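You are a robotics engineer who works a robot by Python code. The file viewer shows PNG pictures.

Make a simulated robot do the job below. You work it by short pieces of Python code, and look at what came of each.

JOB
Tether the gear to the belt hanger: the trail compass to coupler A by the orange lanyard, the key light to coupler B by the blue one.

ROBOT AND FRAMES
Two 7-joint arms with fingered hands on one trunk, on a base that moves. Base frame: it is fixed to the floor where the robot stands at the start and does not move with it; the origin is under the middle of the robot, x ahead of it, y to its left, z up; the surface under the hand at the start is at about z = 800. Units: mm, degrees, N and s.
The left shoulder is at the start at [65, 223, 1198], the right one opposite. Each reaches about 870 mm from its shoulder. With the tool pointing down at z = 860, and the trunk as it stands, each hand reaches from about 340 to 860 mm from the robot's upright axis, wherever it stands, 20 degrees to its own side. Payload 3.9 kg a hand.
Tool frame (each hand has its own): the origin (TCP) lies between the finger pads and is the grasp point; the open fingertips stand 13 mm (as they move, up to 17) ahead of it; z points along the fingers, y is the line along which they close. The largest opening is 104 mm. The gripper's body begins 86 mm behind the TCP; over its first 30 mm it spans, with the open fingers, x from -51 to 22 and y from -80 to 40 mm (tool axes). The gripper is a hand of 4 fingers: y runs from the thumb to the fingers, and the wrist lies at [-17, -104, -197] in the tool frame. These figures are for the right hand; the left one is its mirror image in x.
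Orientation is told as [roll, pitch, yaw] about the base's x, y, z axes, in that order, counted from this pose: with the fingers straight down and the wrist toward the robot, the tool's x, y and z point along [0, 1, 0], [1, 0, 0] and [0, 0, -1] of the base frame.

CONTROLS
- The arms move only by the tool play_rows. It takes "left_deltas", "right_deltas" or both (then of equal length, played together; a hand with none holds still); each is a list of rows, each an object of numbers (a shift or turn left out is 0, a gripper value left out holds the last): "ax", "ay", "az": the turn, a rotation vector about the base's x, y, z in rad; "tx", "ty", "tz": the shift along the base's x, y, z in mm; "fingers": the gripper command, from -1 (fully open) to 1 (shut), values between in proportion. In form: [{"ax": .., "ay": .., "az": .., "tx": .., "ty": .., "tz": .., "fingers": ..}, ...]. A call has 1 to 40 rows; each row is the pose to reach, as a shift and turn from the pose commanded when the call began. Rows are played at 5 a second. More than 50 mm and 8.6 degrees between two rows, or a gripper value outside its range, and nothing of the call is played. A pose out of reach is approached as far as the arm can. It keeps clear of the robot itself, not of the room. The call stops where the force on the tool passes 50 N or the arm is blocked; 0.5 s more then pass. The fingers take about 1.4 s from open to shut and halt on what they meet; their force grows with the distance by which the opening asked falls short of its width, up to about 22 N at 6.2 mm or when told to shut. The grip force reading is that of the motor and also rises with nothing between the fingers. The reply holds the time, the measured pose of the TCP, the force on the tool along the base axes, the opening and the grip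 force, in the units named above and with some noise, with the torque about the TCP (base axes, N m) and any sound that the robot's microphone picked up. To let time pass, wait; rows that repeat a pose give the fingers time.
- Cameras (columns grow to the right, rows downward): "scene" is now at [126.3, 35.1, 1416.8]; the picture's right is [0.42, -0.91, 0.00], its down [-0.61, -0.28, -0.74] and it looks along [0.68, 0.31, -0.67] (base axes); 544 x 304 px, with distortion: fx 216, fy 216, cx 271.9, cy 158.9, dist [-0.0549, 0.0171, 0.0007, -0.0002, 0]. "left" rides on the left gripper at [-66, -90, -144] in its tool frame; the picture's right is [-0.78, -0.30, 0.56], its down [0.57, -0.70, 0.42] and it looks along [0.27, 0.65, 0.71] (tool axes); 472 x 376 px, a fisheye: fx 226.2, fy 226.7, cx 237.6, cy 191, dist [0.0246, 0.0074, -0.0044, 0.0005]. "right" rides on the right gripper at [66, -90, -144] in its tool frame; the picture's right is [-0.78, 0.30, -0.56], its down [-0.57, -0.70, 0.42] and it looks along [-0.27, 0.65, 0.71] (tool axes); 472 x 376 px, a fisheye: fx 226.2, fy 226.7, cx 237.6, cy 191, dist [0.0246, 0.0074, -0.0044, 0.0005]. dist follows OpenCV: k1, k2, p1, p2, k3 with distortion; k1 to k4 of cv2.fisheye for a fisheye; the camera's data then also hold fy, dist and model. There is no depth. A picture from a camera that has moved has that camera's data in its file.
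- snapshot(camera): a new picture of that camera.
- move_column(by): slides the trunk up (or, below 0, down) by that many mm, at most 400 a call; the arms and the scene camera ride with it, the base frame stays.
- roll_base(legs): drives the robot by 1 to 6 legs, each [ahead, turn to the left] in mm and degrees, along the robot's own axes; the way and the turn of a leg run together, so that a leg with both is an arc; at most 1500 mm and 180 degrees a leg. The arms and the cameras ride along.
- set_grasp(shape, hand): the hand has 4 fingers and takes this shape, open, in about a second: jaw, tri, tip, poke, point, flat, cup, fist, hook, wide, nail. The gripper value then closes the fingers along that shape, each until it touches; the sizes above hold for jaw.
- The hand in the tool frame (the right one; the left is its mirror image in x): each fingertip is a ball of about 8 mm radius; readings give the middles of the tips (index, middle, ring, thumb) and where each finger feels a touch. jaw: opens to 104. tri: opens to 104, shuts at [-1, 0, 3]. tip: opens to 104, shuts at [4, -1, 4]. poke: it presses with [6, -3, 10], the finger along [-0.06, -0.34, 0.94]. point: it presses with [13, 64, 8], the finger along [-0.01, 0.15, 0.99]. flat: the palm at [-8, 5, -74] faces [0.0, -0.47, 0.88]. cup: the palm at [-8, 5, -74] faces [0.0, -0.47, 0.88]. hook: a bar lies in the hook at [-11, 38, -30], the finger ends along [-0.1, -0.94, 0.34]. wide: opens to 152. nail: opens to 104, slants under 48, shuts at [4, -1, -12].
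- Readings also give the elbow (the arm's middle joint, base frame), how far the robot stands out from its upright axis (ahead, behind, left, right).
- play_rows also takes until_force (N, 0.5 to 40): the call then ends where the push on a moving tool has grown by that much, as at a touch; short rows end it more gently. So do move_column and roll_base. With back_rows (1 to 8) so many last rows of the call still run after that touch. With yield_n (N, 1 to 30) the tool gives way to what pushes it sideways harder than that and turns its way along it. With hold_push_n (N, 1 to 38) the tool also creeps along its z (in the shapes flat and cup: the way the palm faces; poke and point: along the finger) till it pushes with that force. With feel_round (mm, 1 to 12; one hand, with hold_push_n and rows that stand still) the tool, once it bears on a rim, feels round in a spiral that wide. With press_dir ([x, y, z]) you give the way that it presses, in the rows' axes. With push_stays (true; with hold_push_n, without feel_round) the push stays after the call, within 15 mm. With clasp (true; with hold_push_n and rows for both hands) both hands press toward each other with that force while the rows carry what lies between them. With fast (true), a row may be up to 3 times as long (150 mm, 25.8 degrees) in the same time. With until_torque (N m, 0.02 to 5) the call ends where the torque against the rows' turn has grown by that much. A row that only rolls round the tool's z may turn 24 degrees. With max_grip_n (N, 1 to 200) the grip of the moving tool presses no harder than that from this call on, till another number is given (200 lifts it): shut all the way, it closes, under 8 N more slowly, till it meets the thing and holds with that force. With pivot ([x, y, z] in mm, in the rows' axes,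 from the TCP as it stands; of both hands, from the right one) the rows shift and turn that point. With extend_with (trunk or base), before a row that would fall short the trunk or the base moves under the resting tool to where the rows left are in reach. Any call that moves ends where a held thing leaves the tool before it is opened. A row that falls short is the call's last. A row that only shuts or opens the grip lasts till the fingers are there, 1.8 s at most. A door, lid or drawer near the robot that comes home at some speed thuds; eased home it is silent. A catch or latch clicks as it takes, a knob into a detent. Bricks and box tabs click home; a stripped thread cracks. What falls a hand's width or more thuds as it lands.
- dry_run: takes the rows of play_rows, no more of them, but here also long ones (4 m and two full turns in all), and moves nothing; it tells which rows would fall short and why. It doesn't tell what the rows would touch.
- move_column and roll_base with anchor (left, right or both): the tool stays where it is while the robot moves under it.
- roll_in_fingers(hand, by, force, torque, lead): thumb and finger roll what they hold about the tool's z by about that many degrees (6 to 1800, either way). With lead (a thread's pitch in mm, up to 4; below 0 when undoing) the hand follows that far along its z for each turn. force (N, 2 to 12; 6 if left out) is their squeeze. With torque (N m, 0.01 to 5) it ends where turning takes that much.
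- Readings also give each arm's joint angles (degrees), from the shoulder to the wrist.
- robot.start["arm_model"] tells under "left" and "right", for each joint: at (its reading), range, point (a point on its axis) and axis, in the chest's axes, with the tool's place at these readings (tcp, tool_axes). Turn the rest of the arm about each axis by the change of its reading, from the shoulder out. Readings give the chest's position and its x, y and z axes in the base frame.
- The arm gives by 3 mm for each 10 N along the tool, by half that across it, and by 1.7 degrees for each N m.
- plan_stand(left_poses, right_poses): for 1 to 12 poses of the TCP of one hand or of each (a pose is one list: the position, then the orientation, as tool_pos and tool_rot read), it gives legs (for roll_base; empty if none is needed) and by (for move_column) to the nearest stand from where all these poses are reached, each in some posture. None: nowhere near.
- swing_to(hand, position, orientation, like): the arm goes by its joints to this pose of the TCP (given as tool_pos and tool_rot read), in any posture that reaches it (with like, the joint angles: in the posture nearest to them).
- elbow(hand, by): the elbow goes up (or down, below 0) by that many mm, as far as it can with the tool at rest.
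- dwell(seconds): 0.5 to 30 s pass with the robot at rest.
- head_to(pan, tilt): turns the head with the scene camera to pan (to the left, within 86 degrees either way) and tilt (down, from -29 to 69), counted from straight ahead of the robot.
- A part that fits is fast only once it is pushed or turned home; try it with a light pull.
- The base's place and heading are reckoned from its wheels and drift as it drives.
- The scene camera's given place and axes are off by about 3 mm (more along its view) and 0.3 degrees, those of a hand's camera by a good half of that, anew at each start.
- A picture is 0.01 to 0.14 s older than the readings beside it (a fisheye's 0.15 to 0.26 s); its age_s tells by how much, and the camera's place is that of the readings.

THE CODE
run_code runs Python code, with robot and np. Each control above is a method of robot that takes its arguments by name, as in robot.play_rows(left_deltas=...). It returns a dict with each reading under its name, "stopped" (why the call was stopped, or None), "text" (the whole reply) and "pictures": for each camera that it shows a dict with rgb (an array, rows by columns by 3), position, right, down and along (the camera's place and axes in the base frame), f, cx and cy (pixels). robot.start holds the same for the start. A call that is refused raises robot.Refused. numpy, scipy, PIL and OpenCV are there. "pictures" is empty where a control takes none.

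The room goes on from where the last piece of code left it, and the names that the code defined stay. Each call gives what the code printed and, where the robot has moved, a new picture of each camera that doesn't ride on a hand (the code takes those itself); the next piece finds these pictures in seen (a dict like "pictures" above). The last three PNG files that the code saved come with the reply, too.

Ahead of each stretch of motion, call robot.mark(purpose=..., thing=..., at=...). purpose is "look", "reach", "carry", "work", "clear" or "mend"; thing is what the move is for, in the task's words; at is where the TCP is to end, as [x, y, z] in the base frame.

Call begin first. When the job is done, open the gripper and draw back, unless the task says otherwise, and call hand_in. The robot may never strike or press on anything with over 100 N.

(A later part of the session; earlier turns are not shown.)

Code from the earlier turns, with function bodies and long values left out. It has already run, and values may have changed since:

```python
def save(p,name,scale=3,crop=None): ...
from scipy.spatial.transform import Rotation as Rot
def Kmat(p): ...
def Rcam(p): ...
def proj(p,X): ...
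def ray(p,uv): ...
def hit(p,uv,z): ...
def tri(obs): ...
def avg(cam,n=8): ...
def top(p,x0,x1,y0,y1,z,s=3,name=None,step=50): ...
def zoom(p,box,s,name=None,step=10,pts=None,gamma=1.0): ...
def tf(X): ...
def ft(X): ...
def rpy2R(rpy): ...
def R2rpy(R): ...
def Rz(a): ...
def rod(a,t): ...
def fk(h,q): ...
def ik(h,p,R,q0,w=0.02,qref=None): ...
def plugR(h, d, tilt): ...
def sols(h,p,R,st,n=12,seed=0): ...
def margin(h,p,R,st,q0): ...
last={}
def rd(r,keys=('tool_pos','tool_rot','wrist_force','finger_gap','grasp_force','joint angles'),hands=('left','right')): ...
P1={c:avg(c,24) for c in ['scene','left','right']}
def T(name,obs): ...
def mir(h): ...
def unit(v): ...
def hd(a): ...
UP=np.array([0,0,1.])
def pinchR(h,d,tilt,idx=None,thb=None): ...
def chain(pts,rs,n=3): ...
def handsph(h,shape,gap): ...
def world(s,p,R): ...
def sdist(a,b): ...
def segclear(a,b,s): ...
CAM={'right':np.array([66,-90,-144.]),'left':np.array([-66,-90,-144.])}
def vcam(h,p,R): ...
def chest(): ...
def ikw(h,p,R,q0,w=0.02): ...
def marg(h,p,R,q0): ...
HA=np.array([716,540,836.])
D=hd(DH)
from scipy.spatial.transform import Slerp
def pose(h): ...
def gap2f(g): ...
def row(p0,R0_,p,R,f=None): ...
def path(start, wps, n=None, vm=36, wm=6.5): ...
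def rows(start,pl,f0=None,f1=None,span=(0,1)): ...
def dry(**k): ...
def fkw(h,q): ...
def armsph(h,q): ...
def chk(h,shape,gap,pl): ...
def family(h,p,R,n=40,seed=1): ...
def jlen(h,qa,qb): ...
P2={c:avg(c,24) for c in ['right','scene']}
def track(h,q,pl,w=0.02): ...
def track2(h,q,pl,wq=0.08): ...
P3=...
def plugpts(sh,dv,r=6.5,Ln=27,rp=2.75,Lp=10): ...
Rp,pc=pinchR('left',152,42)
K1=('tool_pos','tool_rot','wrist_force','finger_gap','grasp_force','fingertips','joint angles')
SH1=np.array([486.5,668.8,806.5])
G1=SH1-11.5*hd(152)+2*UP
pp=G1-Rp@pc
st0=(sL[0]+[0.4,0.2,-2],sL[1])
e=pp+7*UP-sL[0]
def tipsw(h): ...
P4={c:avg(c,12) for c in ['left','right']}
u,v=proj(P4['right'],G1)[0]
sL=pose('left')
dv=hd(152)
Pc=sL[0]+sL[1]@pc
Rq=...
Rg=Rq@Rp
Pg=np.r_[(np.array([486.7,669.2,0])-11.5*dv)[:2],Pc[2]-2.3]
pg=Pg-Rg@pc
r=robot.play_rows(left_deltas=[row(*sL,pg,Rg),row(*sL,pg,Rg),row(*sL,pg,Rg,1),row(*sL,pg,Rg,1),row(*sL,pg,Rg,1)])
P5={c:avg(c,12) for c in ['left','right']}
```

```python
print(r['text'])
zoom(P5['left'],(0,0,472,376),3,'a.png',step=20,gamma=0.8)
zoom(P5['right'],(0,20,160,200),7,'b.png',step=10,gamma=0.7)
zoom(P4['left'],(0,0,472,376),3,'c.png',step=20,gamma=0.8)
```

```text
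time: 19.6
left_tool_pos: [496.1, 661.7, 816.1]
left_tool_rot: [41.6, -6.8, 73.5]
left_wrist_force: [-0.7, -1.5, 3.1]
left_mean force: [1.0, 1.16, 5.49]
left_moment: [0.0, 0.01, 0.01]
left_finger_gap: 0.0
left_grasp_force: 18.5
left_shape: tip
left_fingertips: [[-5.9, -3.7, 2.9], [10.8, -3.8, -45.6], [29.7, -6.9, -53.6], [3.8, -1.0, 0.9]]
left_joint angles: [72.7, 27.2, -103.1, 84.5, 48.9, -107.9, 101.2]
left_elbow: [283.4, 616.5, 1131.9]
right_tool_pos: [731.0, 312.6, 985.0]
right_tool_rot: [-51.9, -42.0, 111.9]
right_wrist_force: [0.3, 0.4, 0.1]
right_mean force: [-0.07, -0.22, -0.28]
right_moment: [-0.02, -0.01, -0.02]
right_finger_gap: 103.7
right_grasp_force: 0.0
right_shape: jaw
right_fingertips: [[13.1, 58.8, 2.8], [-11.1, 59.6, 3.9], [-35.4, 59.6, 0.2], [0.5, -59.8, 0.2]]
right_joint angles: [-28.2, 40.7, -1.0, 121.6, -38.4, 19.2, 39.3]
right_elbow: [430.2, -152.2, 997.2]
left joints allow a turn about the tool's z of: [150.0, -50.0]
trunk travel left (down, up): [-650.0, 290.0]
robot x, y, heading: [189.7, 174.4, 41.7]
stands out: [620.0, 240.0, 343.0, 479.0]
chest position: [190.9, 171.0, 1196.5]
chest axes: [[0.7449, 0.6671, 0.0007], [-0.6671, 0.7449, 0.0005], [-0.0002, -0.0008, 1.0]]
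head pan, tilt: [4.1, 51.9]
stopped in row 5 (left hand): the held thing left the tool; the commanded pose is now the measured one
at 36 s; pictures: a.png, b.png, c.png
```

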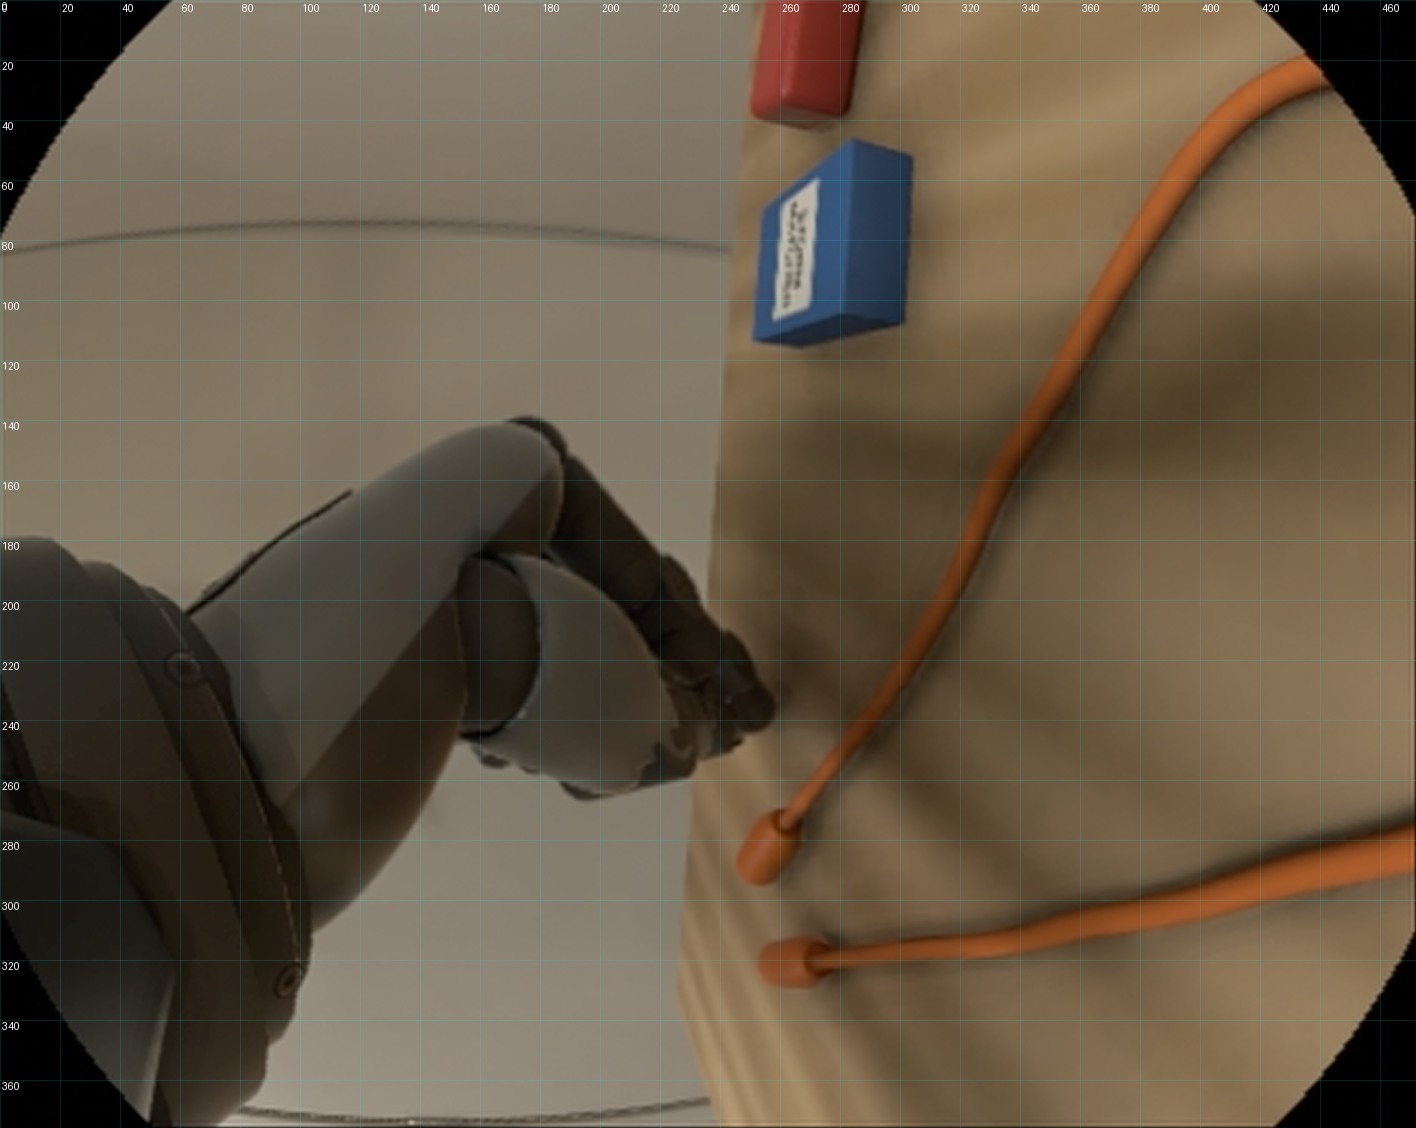

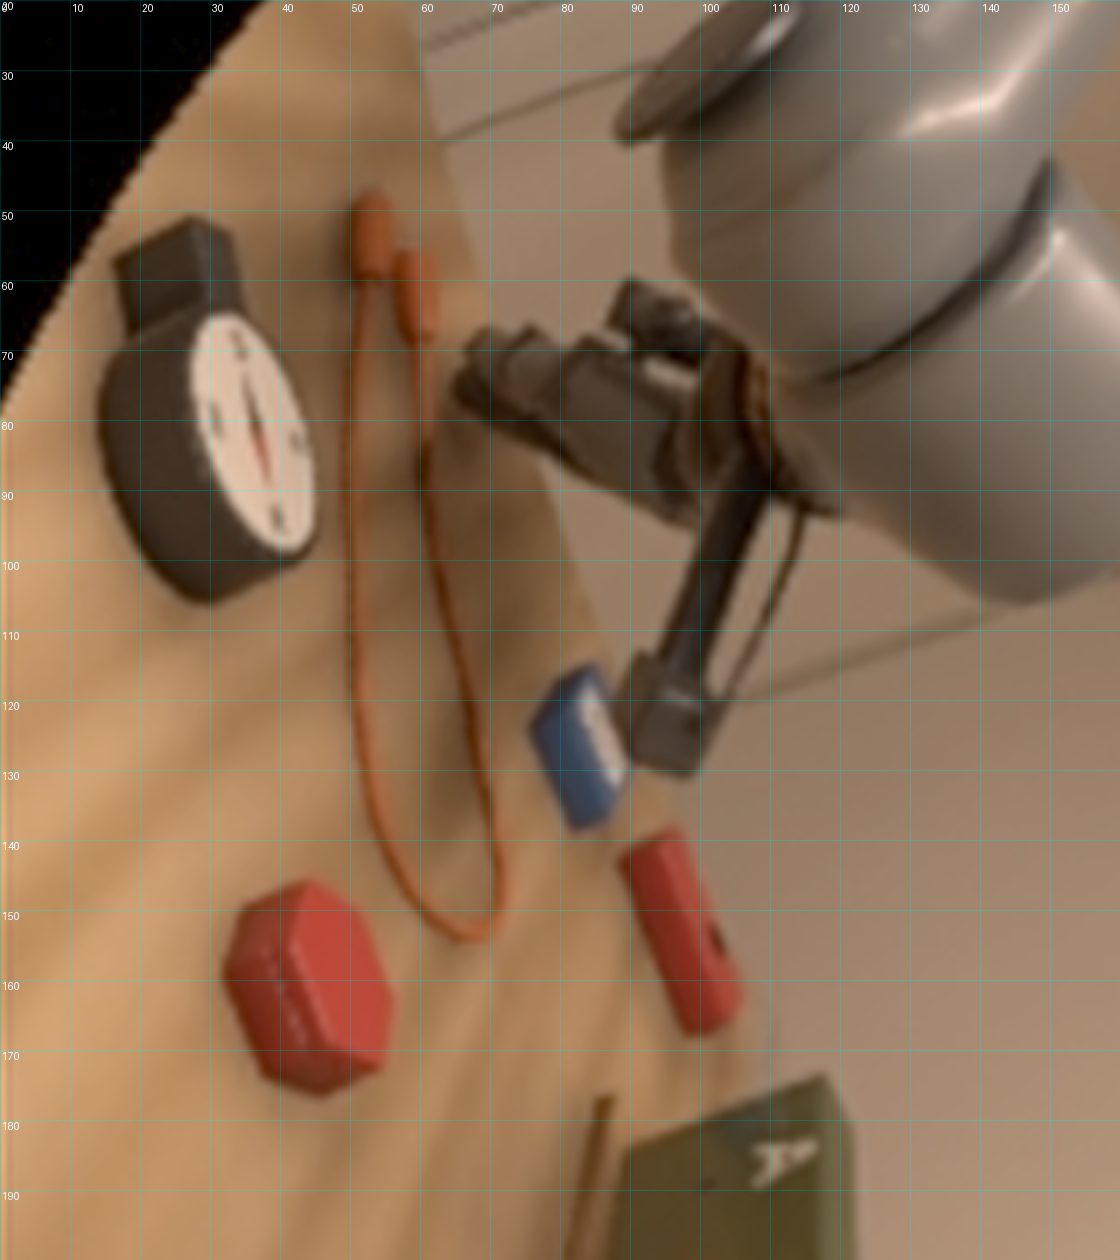

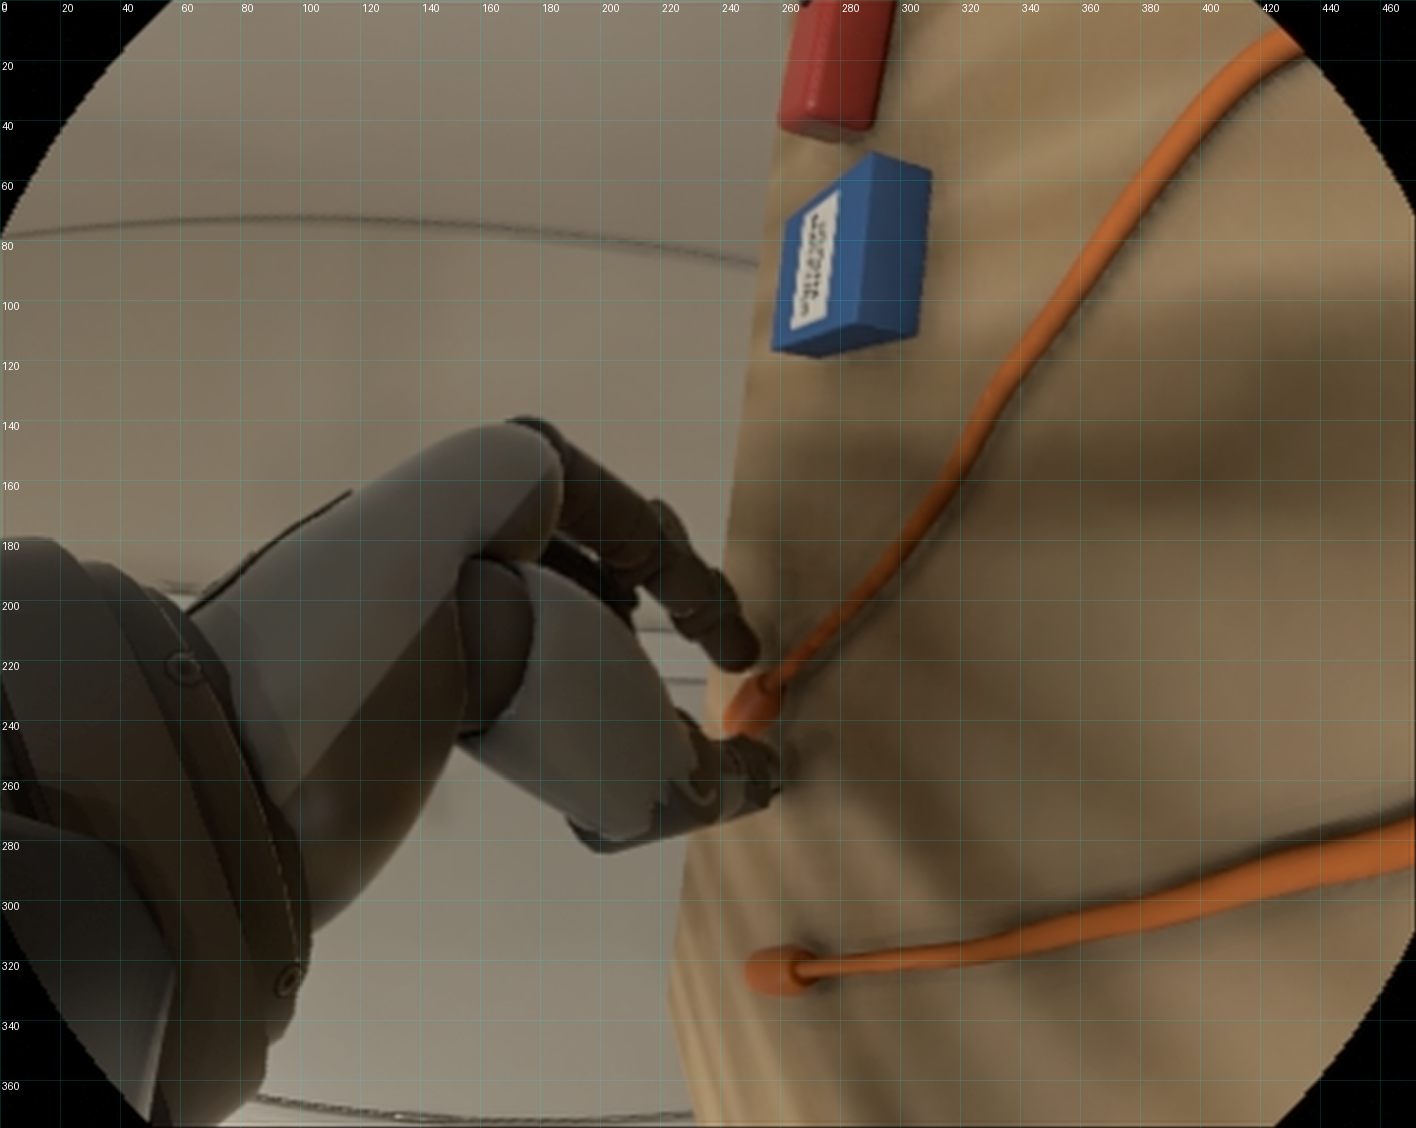

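```python
obs=[(P1['scene'],(157,20)),(P1['scene'],(200,140)),(P1['left'],(101,21)),(P1['left'],(280,190)),(P1['right'],(137,20)),(P1['right'],(104.5,150)),(P2['right'],(180,97.5)),(P2['right'],(300,75.5)),(P3['left'],(120,79)),(P3['left'],(260,94))]
A=[];b=[]
for p,uv in obs:
    v=ray(p,uv); n=unit([-v[1],v[0]]); A.append(n); b.append(n@p['position'][:2])
X=np.linalg.lstsq(np.array(A),np.array(b),rcond=None)[0]; print('corner',X,np.array(A)@X-b,'behind face',(np.r_[X,0]-HA)@D)
print('table back-left',hit(P1['right'],(207,160.5),800),hit(P1['scene'],(256,116),800),hit(P1['left'],(347.5,99),800))
for uv in [(256,116),(350,151),(400,170),(480,202)]: print((hit(P1['scene'],uv,800)-HA)@D)
for uv in [(301,208.5),(370,192)]: print('skirt top z=80',(hit(P1['left'],uv,80)-HA)@D)
for uv in [(303,214),(370,200.5)]: print('skirt bottom',(hit(P1['left'],uv,0)-HA)@D)
L=P5['left']
zoom(L,(235,255,300,340),14,'a.png',step=5,gamma=0.7)
zoom(P1['scene'],(250,105,500,215),6,'b.png',step=10,gamma=0.8)
for uv in [(261.7,273.8),(252.5,287.5),(272.8,319.8),(259.5,321)]: print(uv,hit(L,uv,807))
```

```text
corner [ 608.7 1249.8] [ -0.   -5.3   5.3   4.1 -13.7  -1.4   4.1   9.    0.3  -1.3] behind face 101.16967482583483
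table back-left [725.9 809.8 800. ] [721.  811.6 800. ] [710.9 808.9 800. ]
82.80274365493054
87.9123308363394
89.99636392907357
87.10535078489825
skirt top z=80 90.99652200543463
skirt top z=80 99.06540788213348
skirt bottom 87.46159120306056
skirt bottom 83.43257743219982
(261.7, 273.8) [487.8 627.  807. ]
(252.5, 287.5) [463.2 633.9 807. ]
(272.8, 319.8) [476.3 594.8 807. ]
(259.5, 321) [453.2 607.8 807. ]
at 36 s; pictures: a.png, b.png
```

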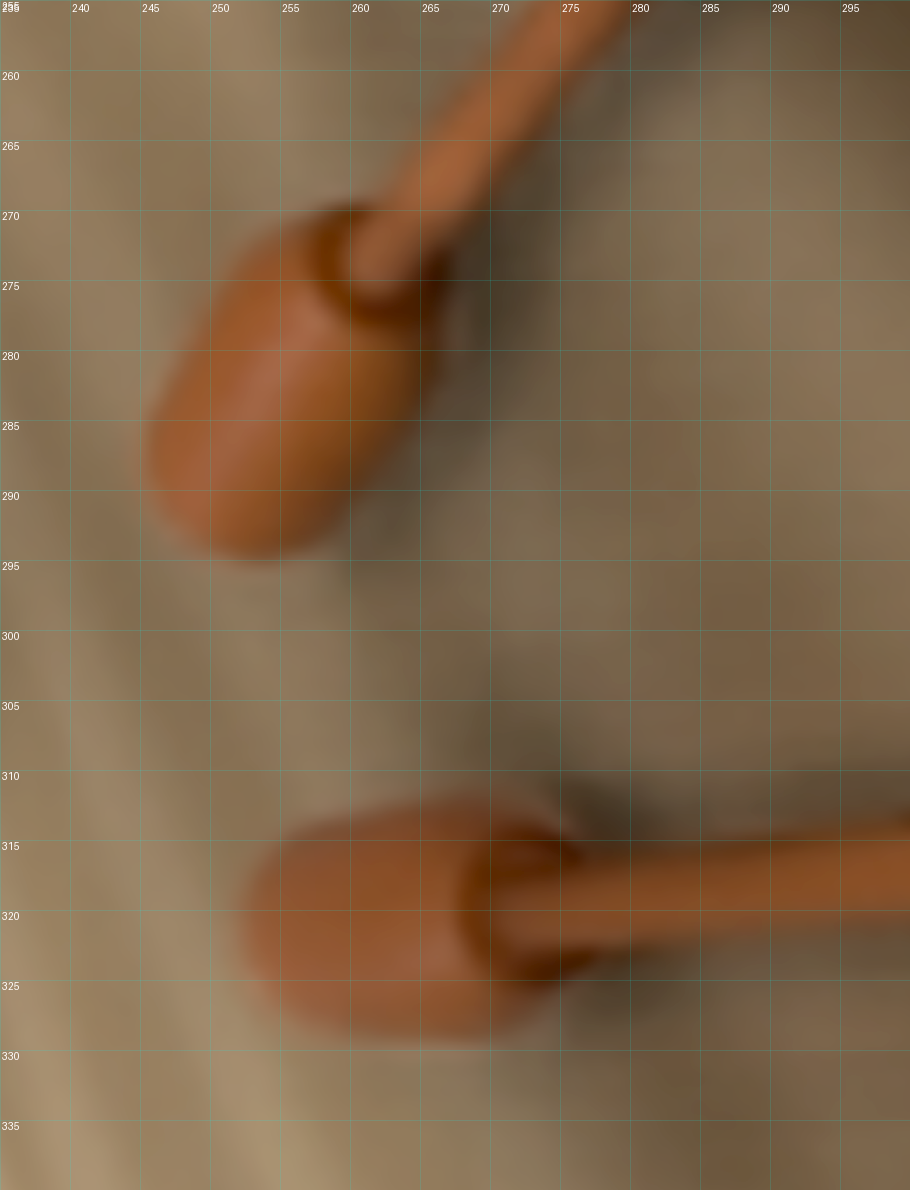

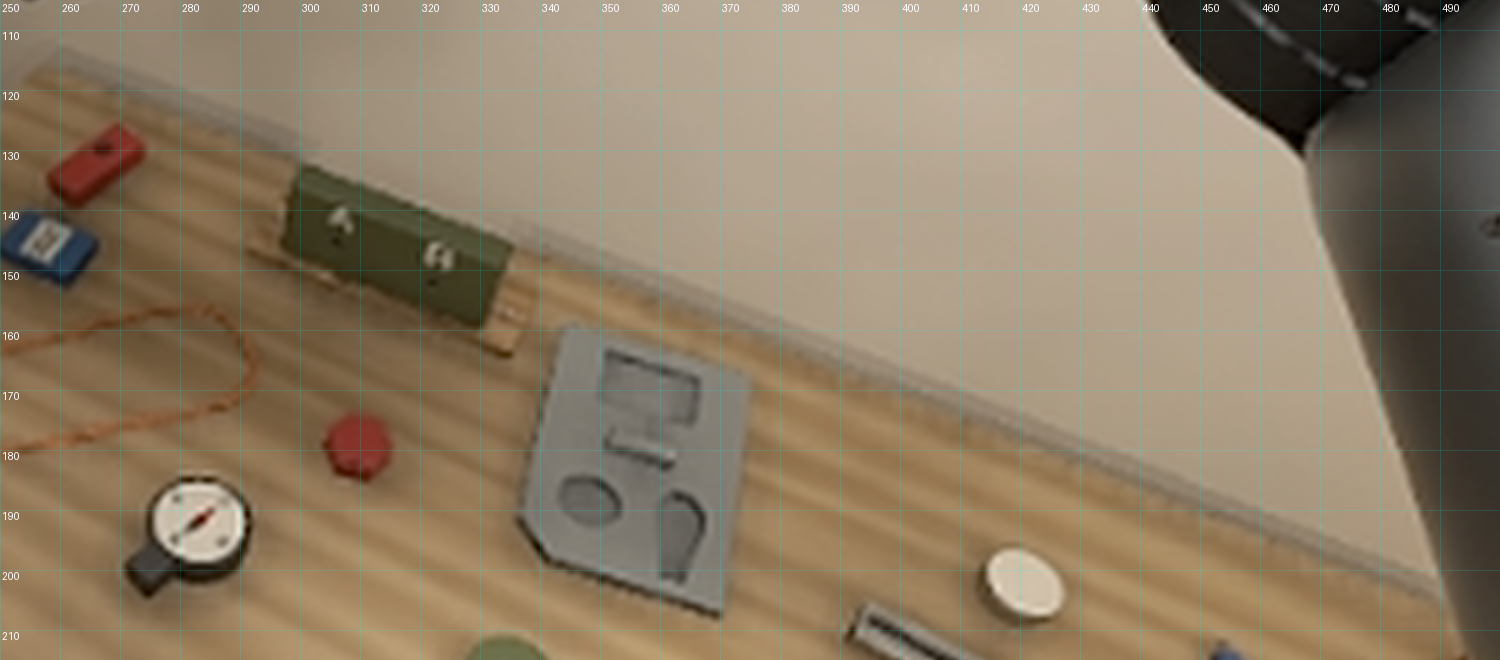

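```python
WALL=HA@D+95
def handsph(h,shape,gap):
    y=gap/2+8; s=[]
    for k,(x0,x1) in enumerate([(12,7+gap/20),(-11,-11),(-35,-30-gap/20)]):
        if (shape in('tip','nail') and k>0) or (shape=='tri' and k>1): s+=chain([(x0,20,-85),(x0,32,-36),(x0,8,-20),(x1,-5,-47)],[13,11,10,8])
        elif shape=='nail': s+=chain([(x0,20,-85),(x0,38+y*.4,-42),(x1,y,-12)],[13,11,8])
        else: s+=chain([(x0,20,-85),(x0,25+y*.4,-42),(x1,y,4)],[13,11,8])
    s+=chain([(0,-25,-95),(0,-25-y*.35,-50),(0,-y,-12 if shape=='nail' else 3)],[22,15,8.5])
    for x in (-35,-11,10): s+=chain([(x,20,-92),(x,-45,-122)],[16,17])
    s+=chain([(-17,-60,-138),(-17,-104,-197)],[42,55],2)
    s+=chain([(10,-85,-160),(70,-99,-154)],[16,20],2)
    s=np.array(s); s[:,:3]*=mir(h); return s
PN=np.array([4,-1,-12.])
def nailR(d,roll=0,skew=8,lean=0):
    # right hand, pin on the index side toward heading d; roll>0 takes the wrist to the thumb side
    dv=hd(d); l=hd(d+90); R=rpy2R([0,0,d-90-skew])
    return rod(np.cross(UP,l),np.radians(roll))@rod(np.cross(UP,-dv),np.radians(lean))@R
def devR(d,roll=0):
    # left hand, socket on the index side, plug heading d
    return rod(np.cross(UP,hd(d+90)),np.radians(roll))@rpy2R([0,0,d-90])
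Pq=np.array([530,590,905.]); dq=132
for rr,rl in [(0,45),(45,0),(20,-25),(-20,25),(30,-20),(-15,35),(0,55),(35,-15)]:
    R1=nailR(dq,rr); p1=Pq-R1@PN; R2=devR(dq,rl); p2=Pq+54*hd(dq)-R2@[0,0,5]
    a=world(handsph('right','nail',13),p1,R1); b=world(handsph('left','tri',52),p2,R2)
    q1,e1,m1=marg('right',p1,R1,[60,20,-70,90,30,-70,60]); q2,e2,m2=marg('left',p2,R2,[40,50,-60,110,20,-70,60])
    print(rr,rl,'clear',round(sdist(np.r_[a,armsph('right',q1)],np.r_[b,armsph('left',q2)])),q1,round(e1),q2,round(e2), 'sight',[round(segclear(Pq+17*hd(dq),c+unit(Pq-c)*35,np.r_[a,b])) for c in (p1+R1@CAM['right'],p2+R2@CAM['left'],P1['scene']['position'])])
CP=np.array([534.5,473.4,0]); RcL=rpy2R([0,0,-90]); pcL=CP+815.5*UP-RcL@[0.5,0,0]
print(marg('left',pcL,RcL,[40,50,-60,110,-50,-70,0]))
sL=pose('left')
sl=Slerp([0,1],Rot.from_matrix([sL[1],RcL]))
pl=path(sL,[(sL[0]+[0,0,45],sl(0.03).as_matrix()),(np.array([515,590,895]),sl(0.5).as_matrix()),(pcL+60*UP,RcL)]); print(len(pl)); chk('left','tip',20,pl)
dry(left_deltas=rows(sL,pl+[(pcL,RcL)]))
print(track2('left',last['left_joint angles'],pl[::3]+[(pcL,RcL)],0.04))
```

```text
0 45 clear 11 [ 82.3  28.3 -94.6 105.2  43.2 -80.7 112.7] 0 [ -3.3  41.8 -42.8 118.3 -56.5 -48.8  89.2] 0 sight [-9, 5, -19]
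45 0 clear 18 [ 18.5   7.3 -62.9  89.4 -61.8 -72.3  92.5] 0 [ 37.2  61.1 -56.1 127.5  27.9 -76.3  73.6] 0 sight [14, -13, -7]
20 -25 clear 18 [ 25.9   4.8 -59.   96.7 -29.4 -85.7  74.3] 0 [ 74.2  64.3 -83.1 113.7  73.9 -69.6  68.7] 0 sight [14, -13, -23]
-20 25 clear 11 [ 89.3  26.9 -93.4  95.1  72.7 -73.7  97.7] 0 [  1.4  35.3 -38.  126.4 -21.  -63.4  57.5] 0 sight [-9, 5, 3]
30 -20 clear 20 [ 22.1   5.8 -61.1  95.  -42.2 -79.4  79.9] 0 [ 70.5  66.1 -80.9 117.8  66.  -69.   72.3] 0 sight [14, -10, -10]
-15 35 clear 11 [ 88.   27.7 -93.8  98.5  65.4 -74.5 102.3] 0 [ -1.4  39.6 -41.3 123.4 -37.3 -54.3  72. ] 0 sight [-10, 6, 1]
0 55 clear 12 [ 82.3  28.3 -94.6 105.2  43.2 -80.7 112.7] 0 [ -5.4  40.6 -41.5 111.9 -77.2 -46.2 106.3] 0 sight [-7, 8, -19]
35 -15 clear 20 [ 20.7   6.4 -61.9  93.5 -48.7 -76.6  83.6] 0 [ 65.6  67.3 -77.8 121.3  57.6 -69.2  75.4] 0 sight [14, -10, -9]
(array([ 57.5,  37.8, -68.3,  94.2, 102.8, -71.5, -74.3]), np.float64(0.005777461657531746), np.float64(43.52449175451531))
29
left lowest [816, 842, 850, 855, 860, 863, 866, 869, 871, 872, 874, 875, 875, 876, 876, 876, 876, 876, 876, 875, 875, 874, 873, 872, 870, 868, 866, 864, 864] 
  wall gap [183, 190, 193, 195, 198, 201, 205, 208, 212, 216, 217, 217, 217, 216, 216, 216, 217, 218, 220, 222, 225, 228, 231, 235, 224, 212, 200, 191, 187]
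every row is in reach
left fingertips at the last pose, as now bent (base frame): [[527.0, 477.0, 811.0], [544.0, 477.0, 859.0], [563.0, 481.0, 867.0], [537.0, 475.0, 812.0]]
[[  77.4   28.9 -105.9   88.1   52.9 -106.2  102.     0.   287.5  617.7 1153.3]
 [  84.5   37.8 -108.   102.5   51.2  -99.7   94.1    0.   265.4  640.4 1202.7]
 [  87.4   45.5 -109.3  112.9   45.2  -88.7   82.5    0.   236.6  655.9 1227.9]
 [  88.    52.2 -108.8  119.9   40.8  -76.7   69.3    0.   207.   666.9 1240.7]
 [  87.7   57.7 -107.4  123.9   40.6  -63.3   53.8    0.   181.   673.8 1247.2]
 [  87.8   61.4 -106.2  125.1   47.5  -49.5   34.7    0.   163.6  676.7 1253.4]
 [  88.8   62.1 -104.5  123.7   64.9  -39.1    8.5    0.   161.7  676.2 1259. ]
 [  84.5   59.8  -95.6  118.9   90.4  -40.4  -25.6    0.1  169.9  676.8 1242.3]
 [  78.    53.8  -85.3  110.1  108.7  -51.2  -53.8    0.   190.2  673.4 1209. ]
 [  74.    45.7  -79.6  100.5  117.4  -63.4  -71.9    0.   219.7  661.4 1178.7]
 [  68.7   40.1  -81.4   93.6  114.3  -62.4  -77.7    0.   231.3  649.4 1142.4]]
at 39 s; pictures: scene
```

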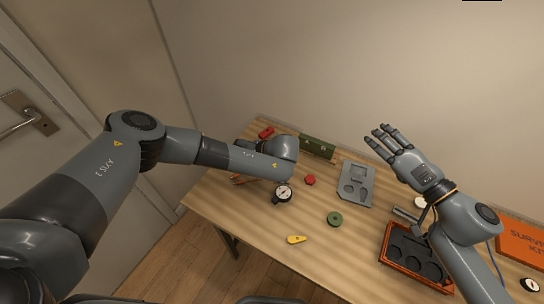

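```python
robot.mark(purpose='reach',thing='trail compass',at=pcL.round().tolist())
r=robot.play_rows(left_deltas=rows(sL,pl,gap2f(10),gap2f(85),(0.08,0.8))); rd(r,K1,('left',))
r=robot.set_grasp(shape='tri',hand='left'); rd(r,K1,('left',))
P6={c:avg(c,12) for c in ['left','right','scene']}
zoom(P6['left'],(0,0,472,376),3,'a.png',step=20,gamma=0.7,pts=[CP+819*UP])
top(P6['left'],470,580,420,530,818,9,'b.png',step=10)
print(P6['left']['position'])
```

```text
stopped: None t 45.4
  left {'tool_pos': [532.5, 474.6, 871.5], 'tool_rot': [0.4, 0.0, -90.1], 'wrist_force': [1.1, -0.1, 1.3], 'finger_gap': 85.2, 'grasp_force': 0.0, 'fingertips': [[-10.4, 48.8, 4.9], [11.4, -3.3, -46.2], [29.7, -6.9, -53.6], [0.6, -51.5, 2.5]], 'joint angles': [81.8, 44.7, -89.0, 98.9, 126.2, -58.5, -78.2]}
  > left joints allow a turn about the tool's z of: [130.0, -40.0]
stopped: None t 46.3
  left {'tool_pos': [532.7, 474.8, 871.4], 'tool_rot': [0.4, 0.0, -90.0], 'wrist_force': [0.4, -0.4, -0.1], 'finger_gap': 94.0, 'grasp_force': 0.1, 'fingertips': [[-11.7, 58.4, 2.5], [10.7, 55.2, 5.1], [29.7, -6.9, -53.6], [0.2, -59.9, 0.9]], 'joint angles': [81.8, 44.7, -89.1, 98.9, 126.2, -58.5, -78.1]}
[ 465.4  564.3 1015.7]
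at 70 s; pictures: scene, a.png, b.png
```

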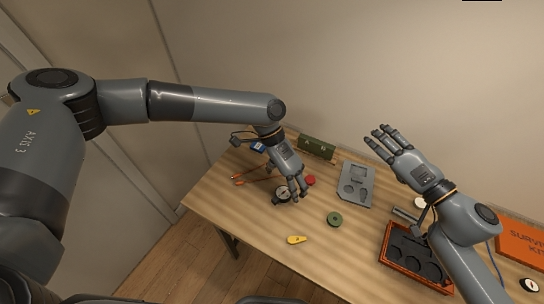

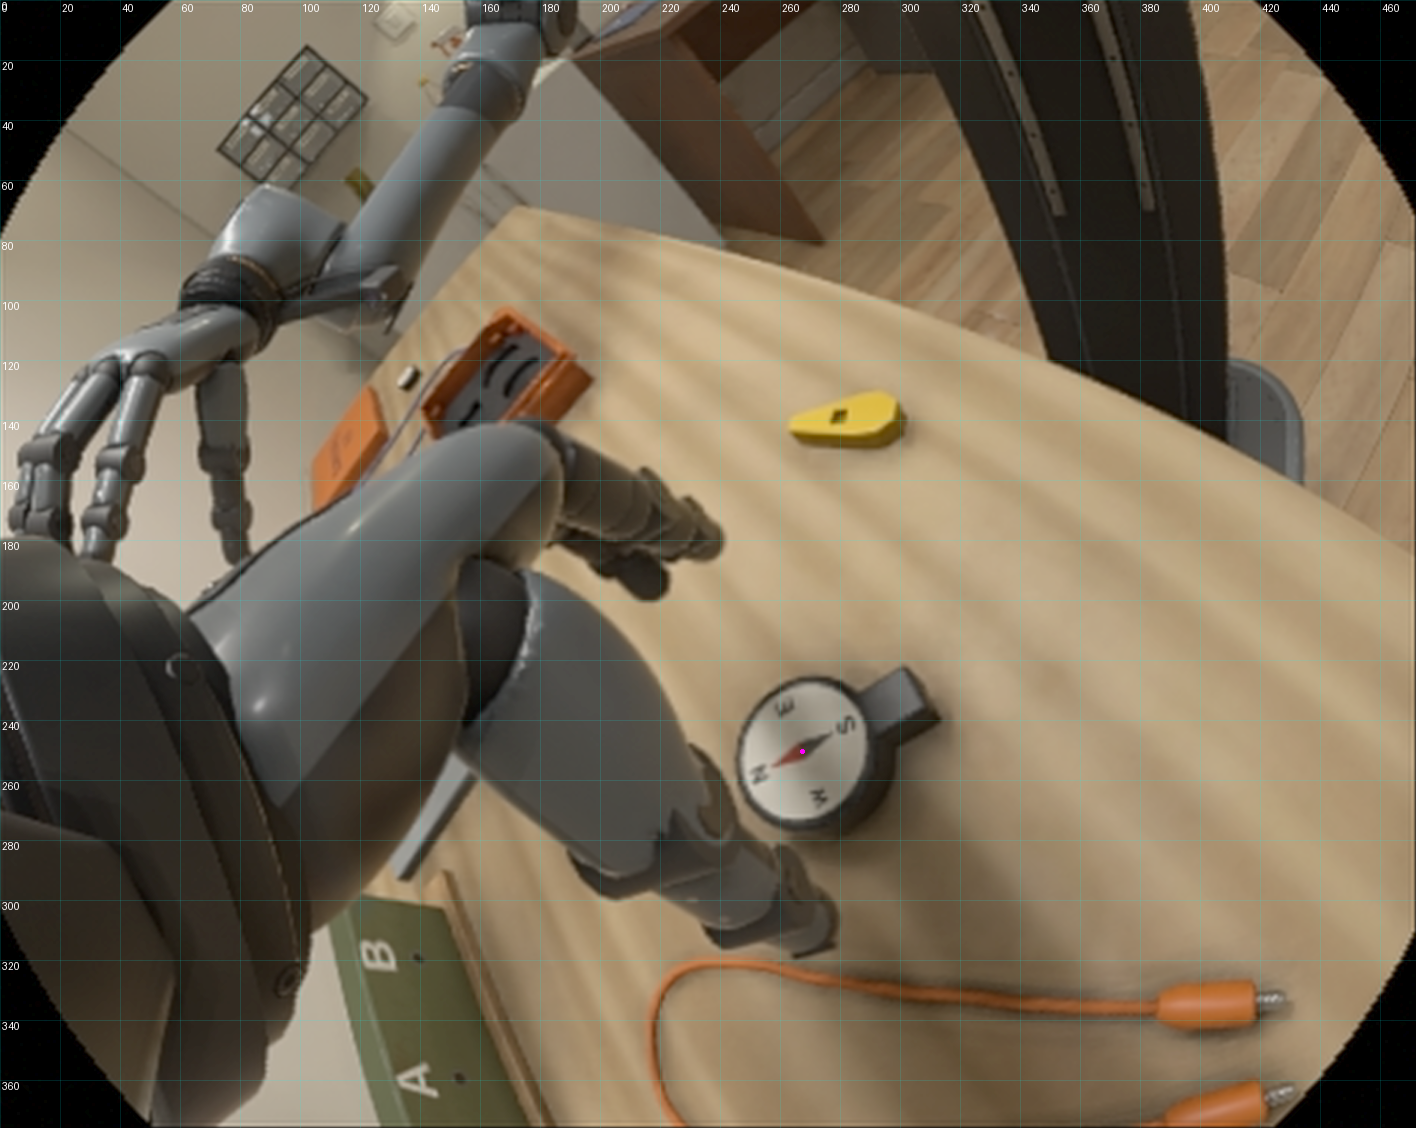

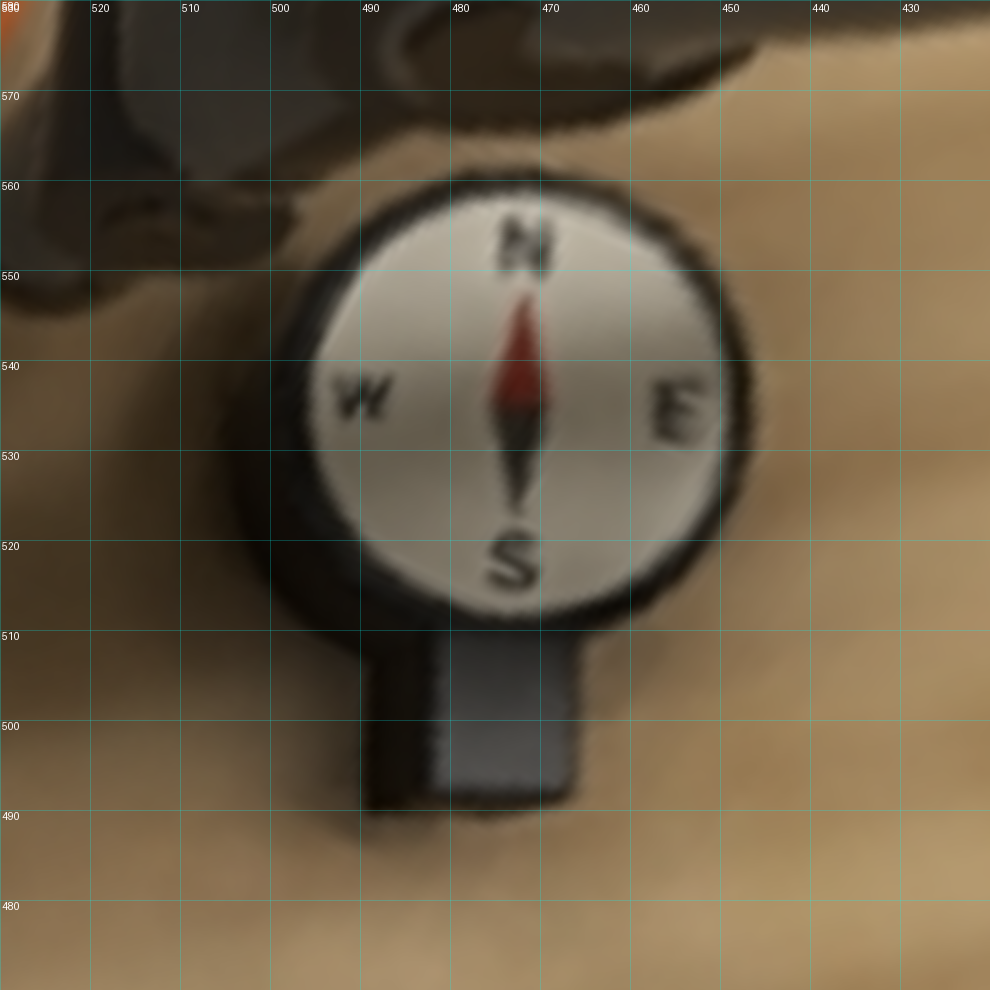

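```python
L=P6['left']
zoom(L,(110,300,190,376),14,'a.png',step=5,gamma=0.6)
zoom(L,(375,315,440,376),16,'b.png',step=5,gamma=0.8)
zoom(L,(280,212,325,257),22,'c.png',step=5,gamma=0.5)
```

```text
at 70 s; pictures: a.png, b.png, c.png
```

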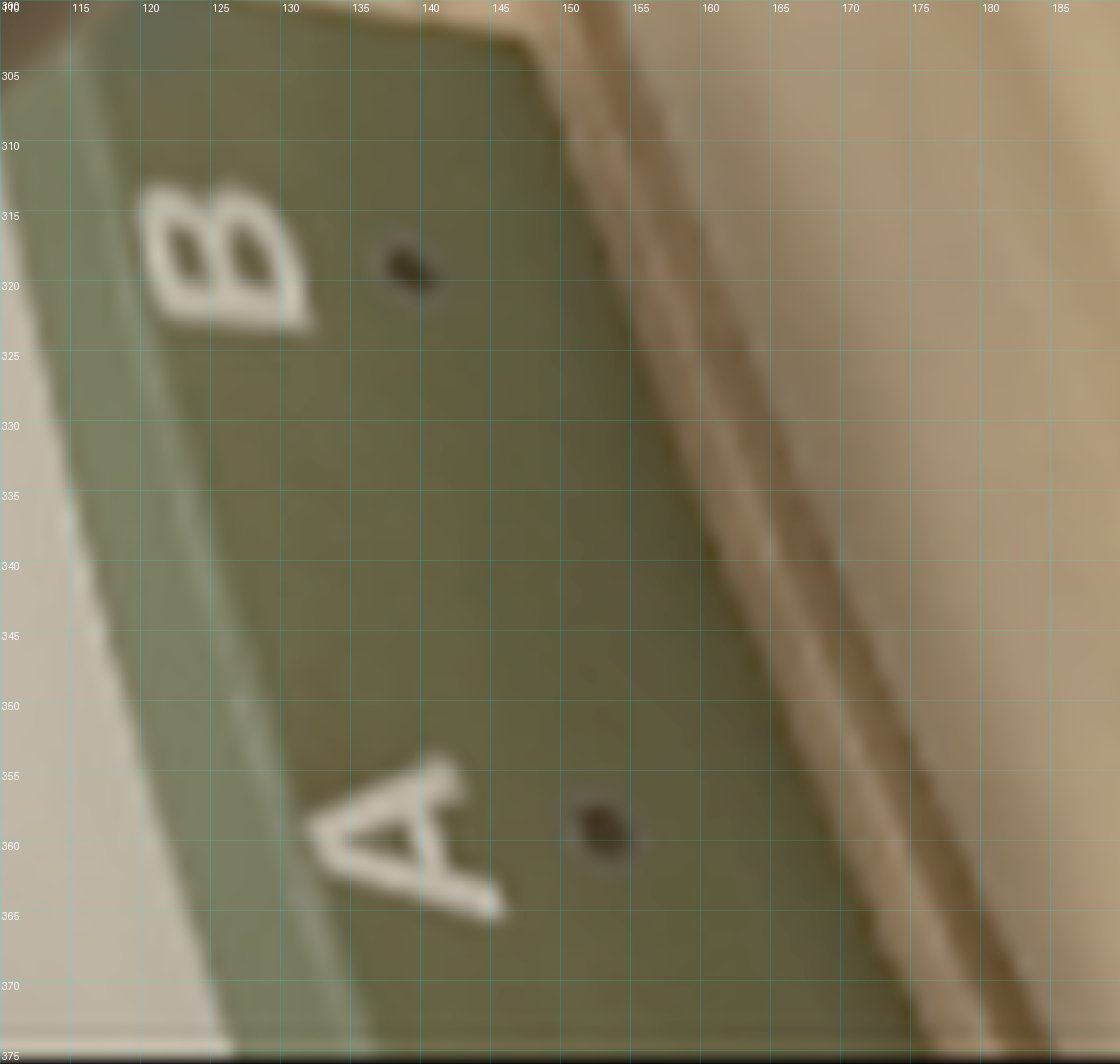

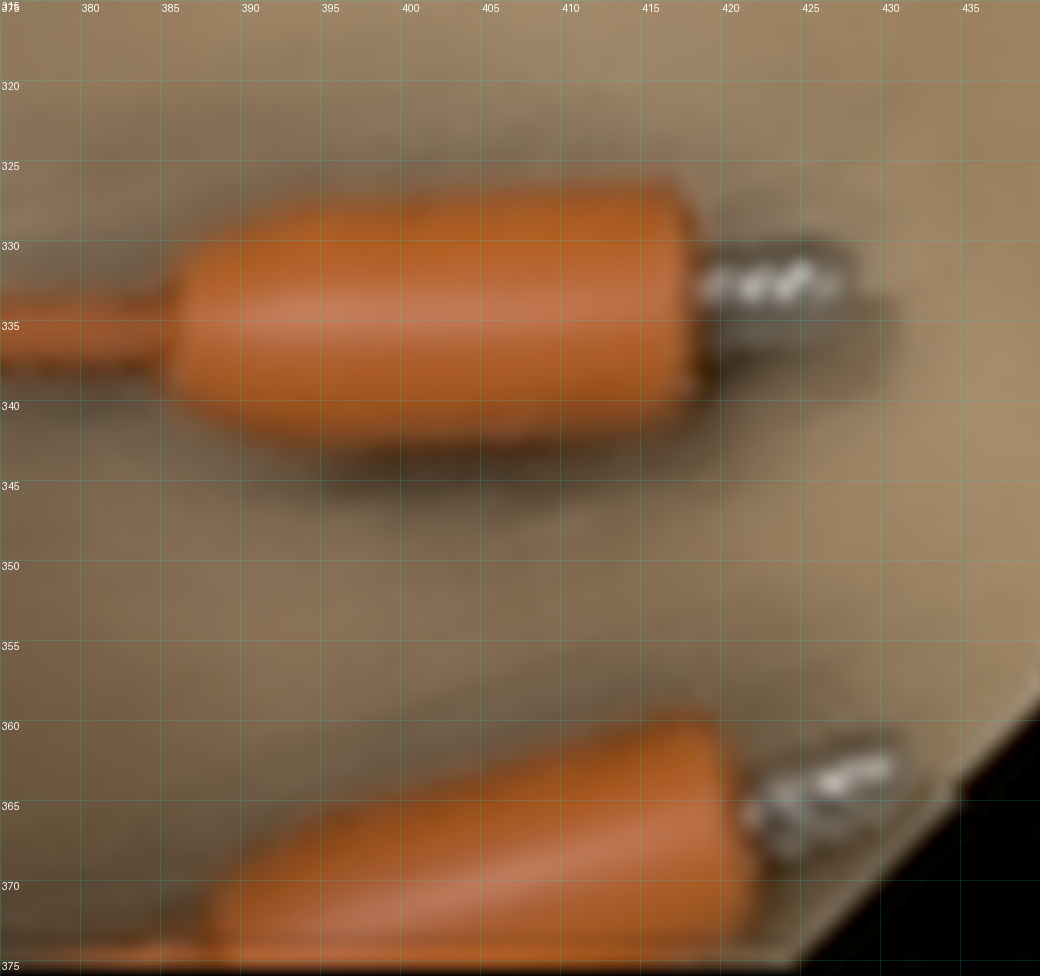

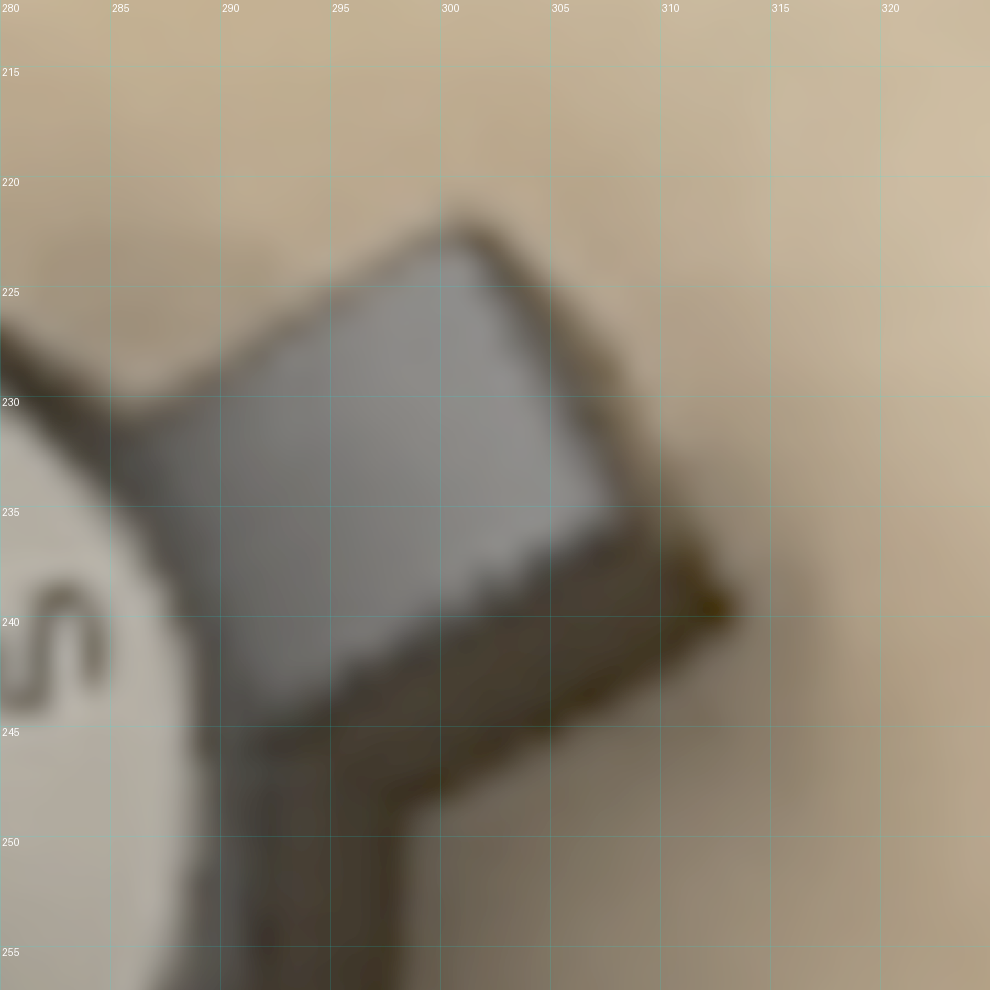

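```python
HA=T('A',[(P6['left'],(153.1,359.3)),(P2['right'],(100.7,190.0)),(P1['left'],(436.9,82.2))])
HB=T('B',[(P6['left'],(139.3,319.2)),(P2['right'],(98.8,213.9))])
print('AB',np.linalg.norm(HA-HB),np.degrees(np.arctan2(*(HA-HB)[[1,0]]))-90)
for uv in [(385.6,335.3),(418,333.8),(428.8,333.2),(405,326.9),(405,342.5),(421,366),(432,362.5)]: print(uv,hit(L,uv,807))
for uv,z in [((301.2,222.2),816),((308.6,236),816),((313.5,239.7),800.5),((298,248.8),800.5)]: print(uv,hit(L,uv,z))
CP=np.array([535.0,472.9,0]); RcL=rpy2R([0,0,-91.3]); pcL=CP+815.5*UP-RcL@[0.3,-0.8,0]
sL=pose('left')
pl=path(sL,[(pcL,RcL)],vm=16)
r=robot.play_rows(left_deltas=rows(sL,pl,-1,gap2f(72),(0,0.7))); rd(r,K1,('left',)); print(pcL,tipsw('left'))
```

```text
A [718.  538.6 834.7] [[0.08, 0.23], [-0.57, -0.17], [0.04, -0.39]]
B [734.7 480.6 835.2] [[-0.35, 0.06], [-0.32, -0.06]]
AB 60.315288918011994 16.15466015978302
(385.6, 335.3) [475.3 594.  807. ]
(418, 333.8) [451.8 607.5 807. ]
(428.8, 333.2) [444.  612.2 807. ]
(405, 326.9) [458.4 596.4 807. ]
(405, 342.5) [464.1 608.  807. ]
(421, 366) [460.8 633.5 807. ]
(432, 362.5) [451.9 636.  807. ]
(301.2, 222.2) [492.  465.7 816. ]
(308.6, 236) [492.3 482.2 816. ]
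(313.5, 239.7) [491.9 482.2 800.5]
(298, 248.8) [510.2 481.5 800.5]
stopped: None t 73.7
  left {'tool_pos': [534.1, 471.8, 816.9], 'tool_rot': [-0.3, 0.3, -91.1], 'wrist_force': [-0.5, -0.5, -1.0], 'finger_gap': 72.7, 'grasp_force': 0.1, 'fingertips': [[-11.5, 43.4, 3.4], [11.4, 44.8, 3.6], [29.7, -6.9, -53.6], [0.4, -43.7, 3.1]], 'joint angles': [78.5, 39.4, -92.0, 92.9, 124.6, -56.7, -81.9]}
  > left joints allow a turn about the tool's z of: [130.0, -40.0]
[534.7 472.1 815.5] [[521.8 428.6 813.3]
 [544.6 426.8 813. ]
 [564.2 477.8 870.4]
 [535.3 515.5 814. ]]
at 74 s; pictures: scene
```

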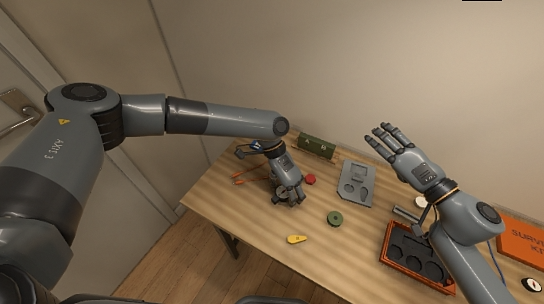

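```python
sL=pose('left'); pt=pcL+[0.2,0.4,-0.6]
r=robot.play_rows(left_deltas=[row(*sL,pt,RcL,gap2f(62)),row(*sL,pt,RcL,1),row(*sL,pt,RcL,1),row(*sL,pt,RcL,1)],max_grip_n=14); rd(r,K1,('left',)); print([l for l in r['text'].split('\n') if 'touch' in l or 'feel' in l],tipsw('left'))
P7={c:avg(c,6) for c in ['left']}
zoom(P7['left'],(180,150,340,300),7,'a.png',step=10,gamma=0.6)
top(P7['left'],470,580,420,530,816,9,'b.png',step=10)
```

```text
stopped: None t 75.6
  left {'tool_pos': [535.9, 473.0, 815.0], 'tool_rot': [0.0, 0.0, -91.6], 'wrist_force': [-0.1, 0.0, 0.7], 'finger_gap': 44.9, 'grasp_force': 13.9, 'fingertips': [[-8.7, 30.1, 3.5], [11.3, 30.1, 4.6], [29.4, -6.3, -58.5], [0.7, -33.3, 3.6]], 'joint angles': [78.0, 39.2, -91.6, 92.3, 124.7, -57.1, -83.1]}
  > left joints allow a turn about the tool's z of: [130.0, -40.0]
['left_touch: [[-7.9, 25.5, 3.8], [10.1, 25.3, 3.7], -, [0.5, -27.8, 3.4]]'] [[526.4 443.2 811.5]
 [546.4 442.6 810.4]
 [565.5 478.5 873.5]
 [537.5 506.3 811.4]]
at 76 s; pictures: scene, a.png, b.png
```

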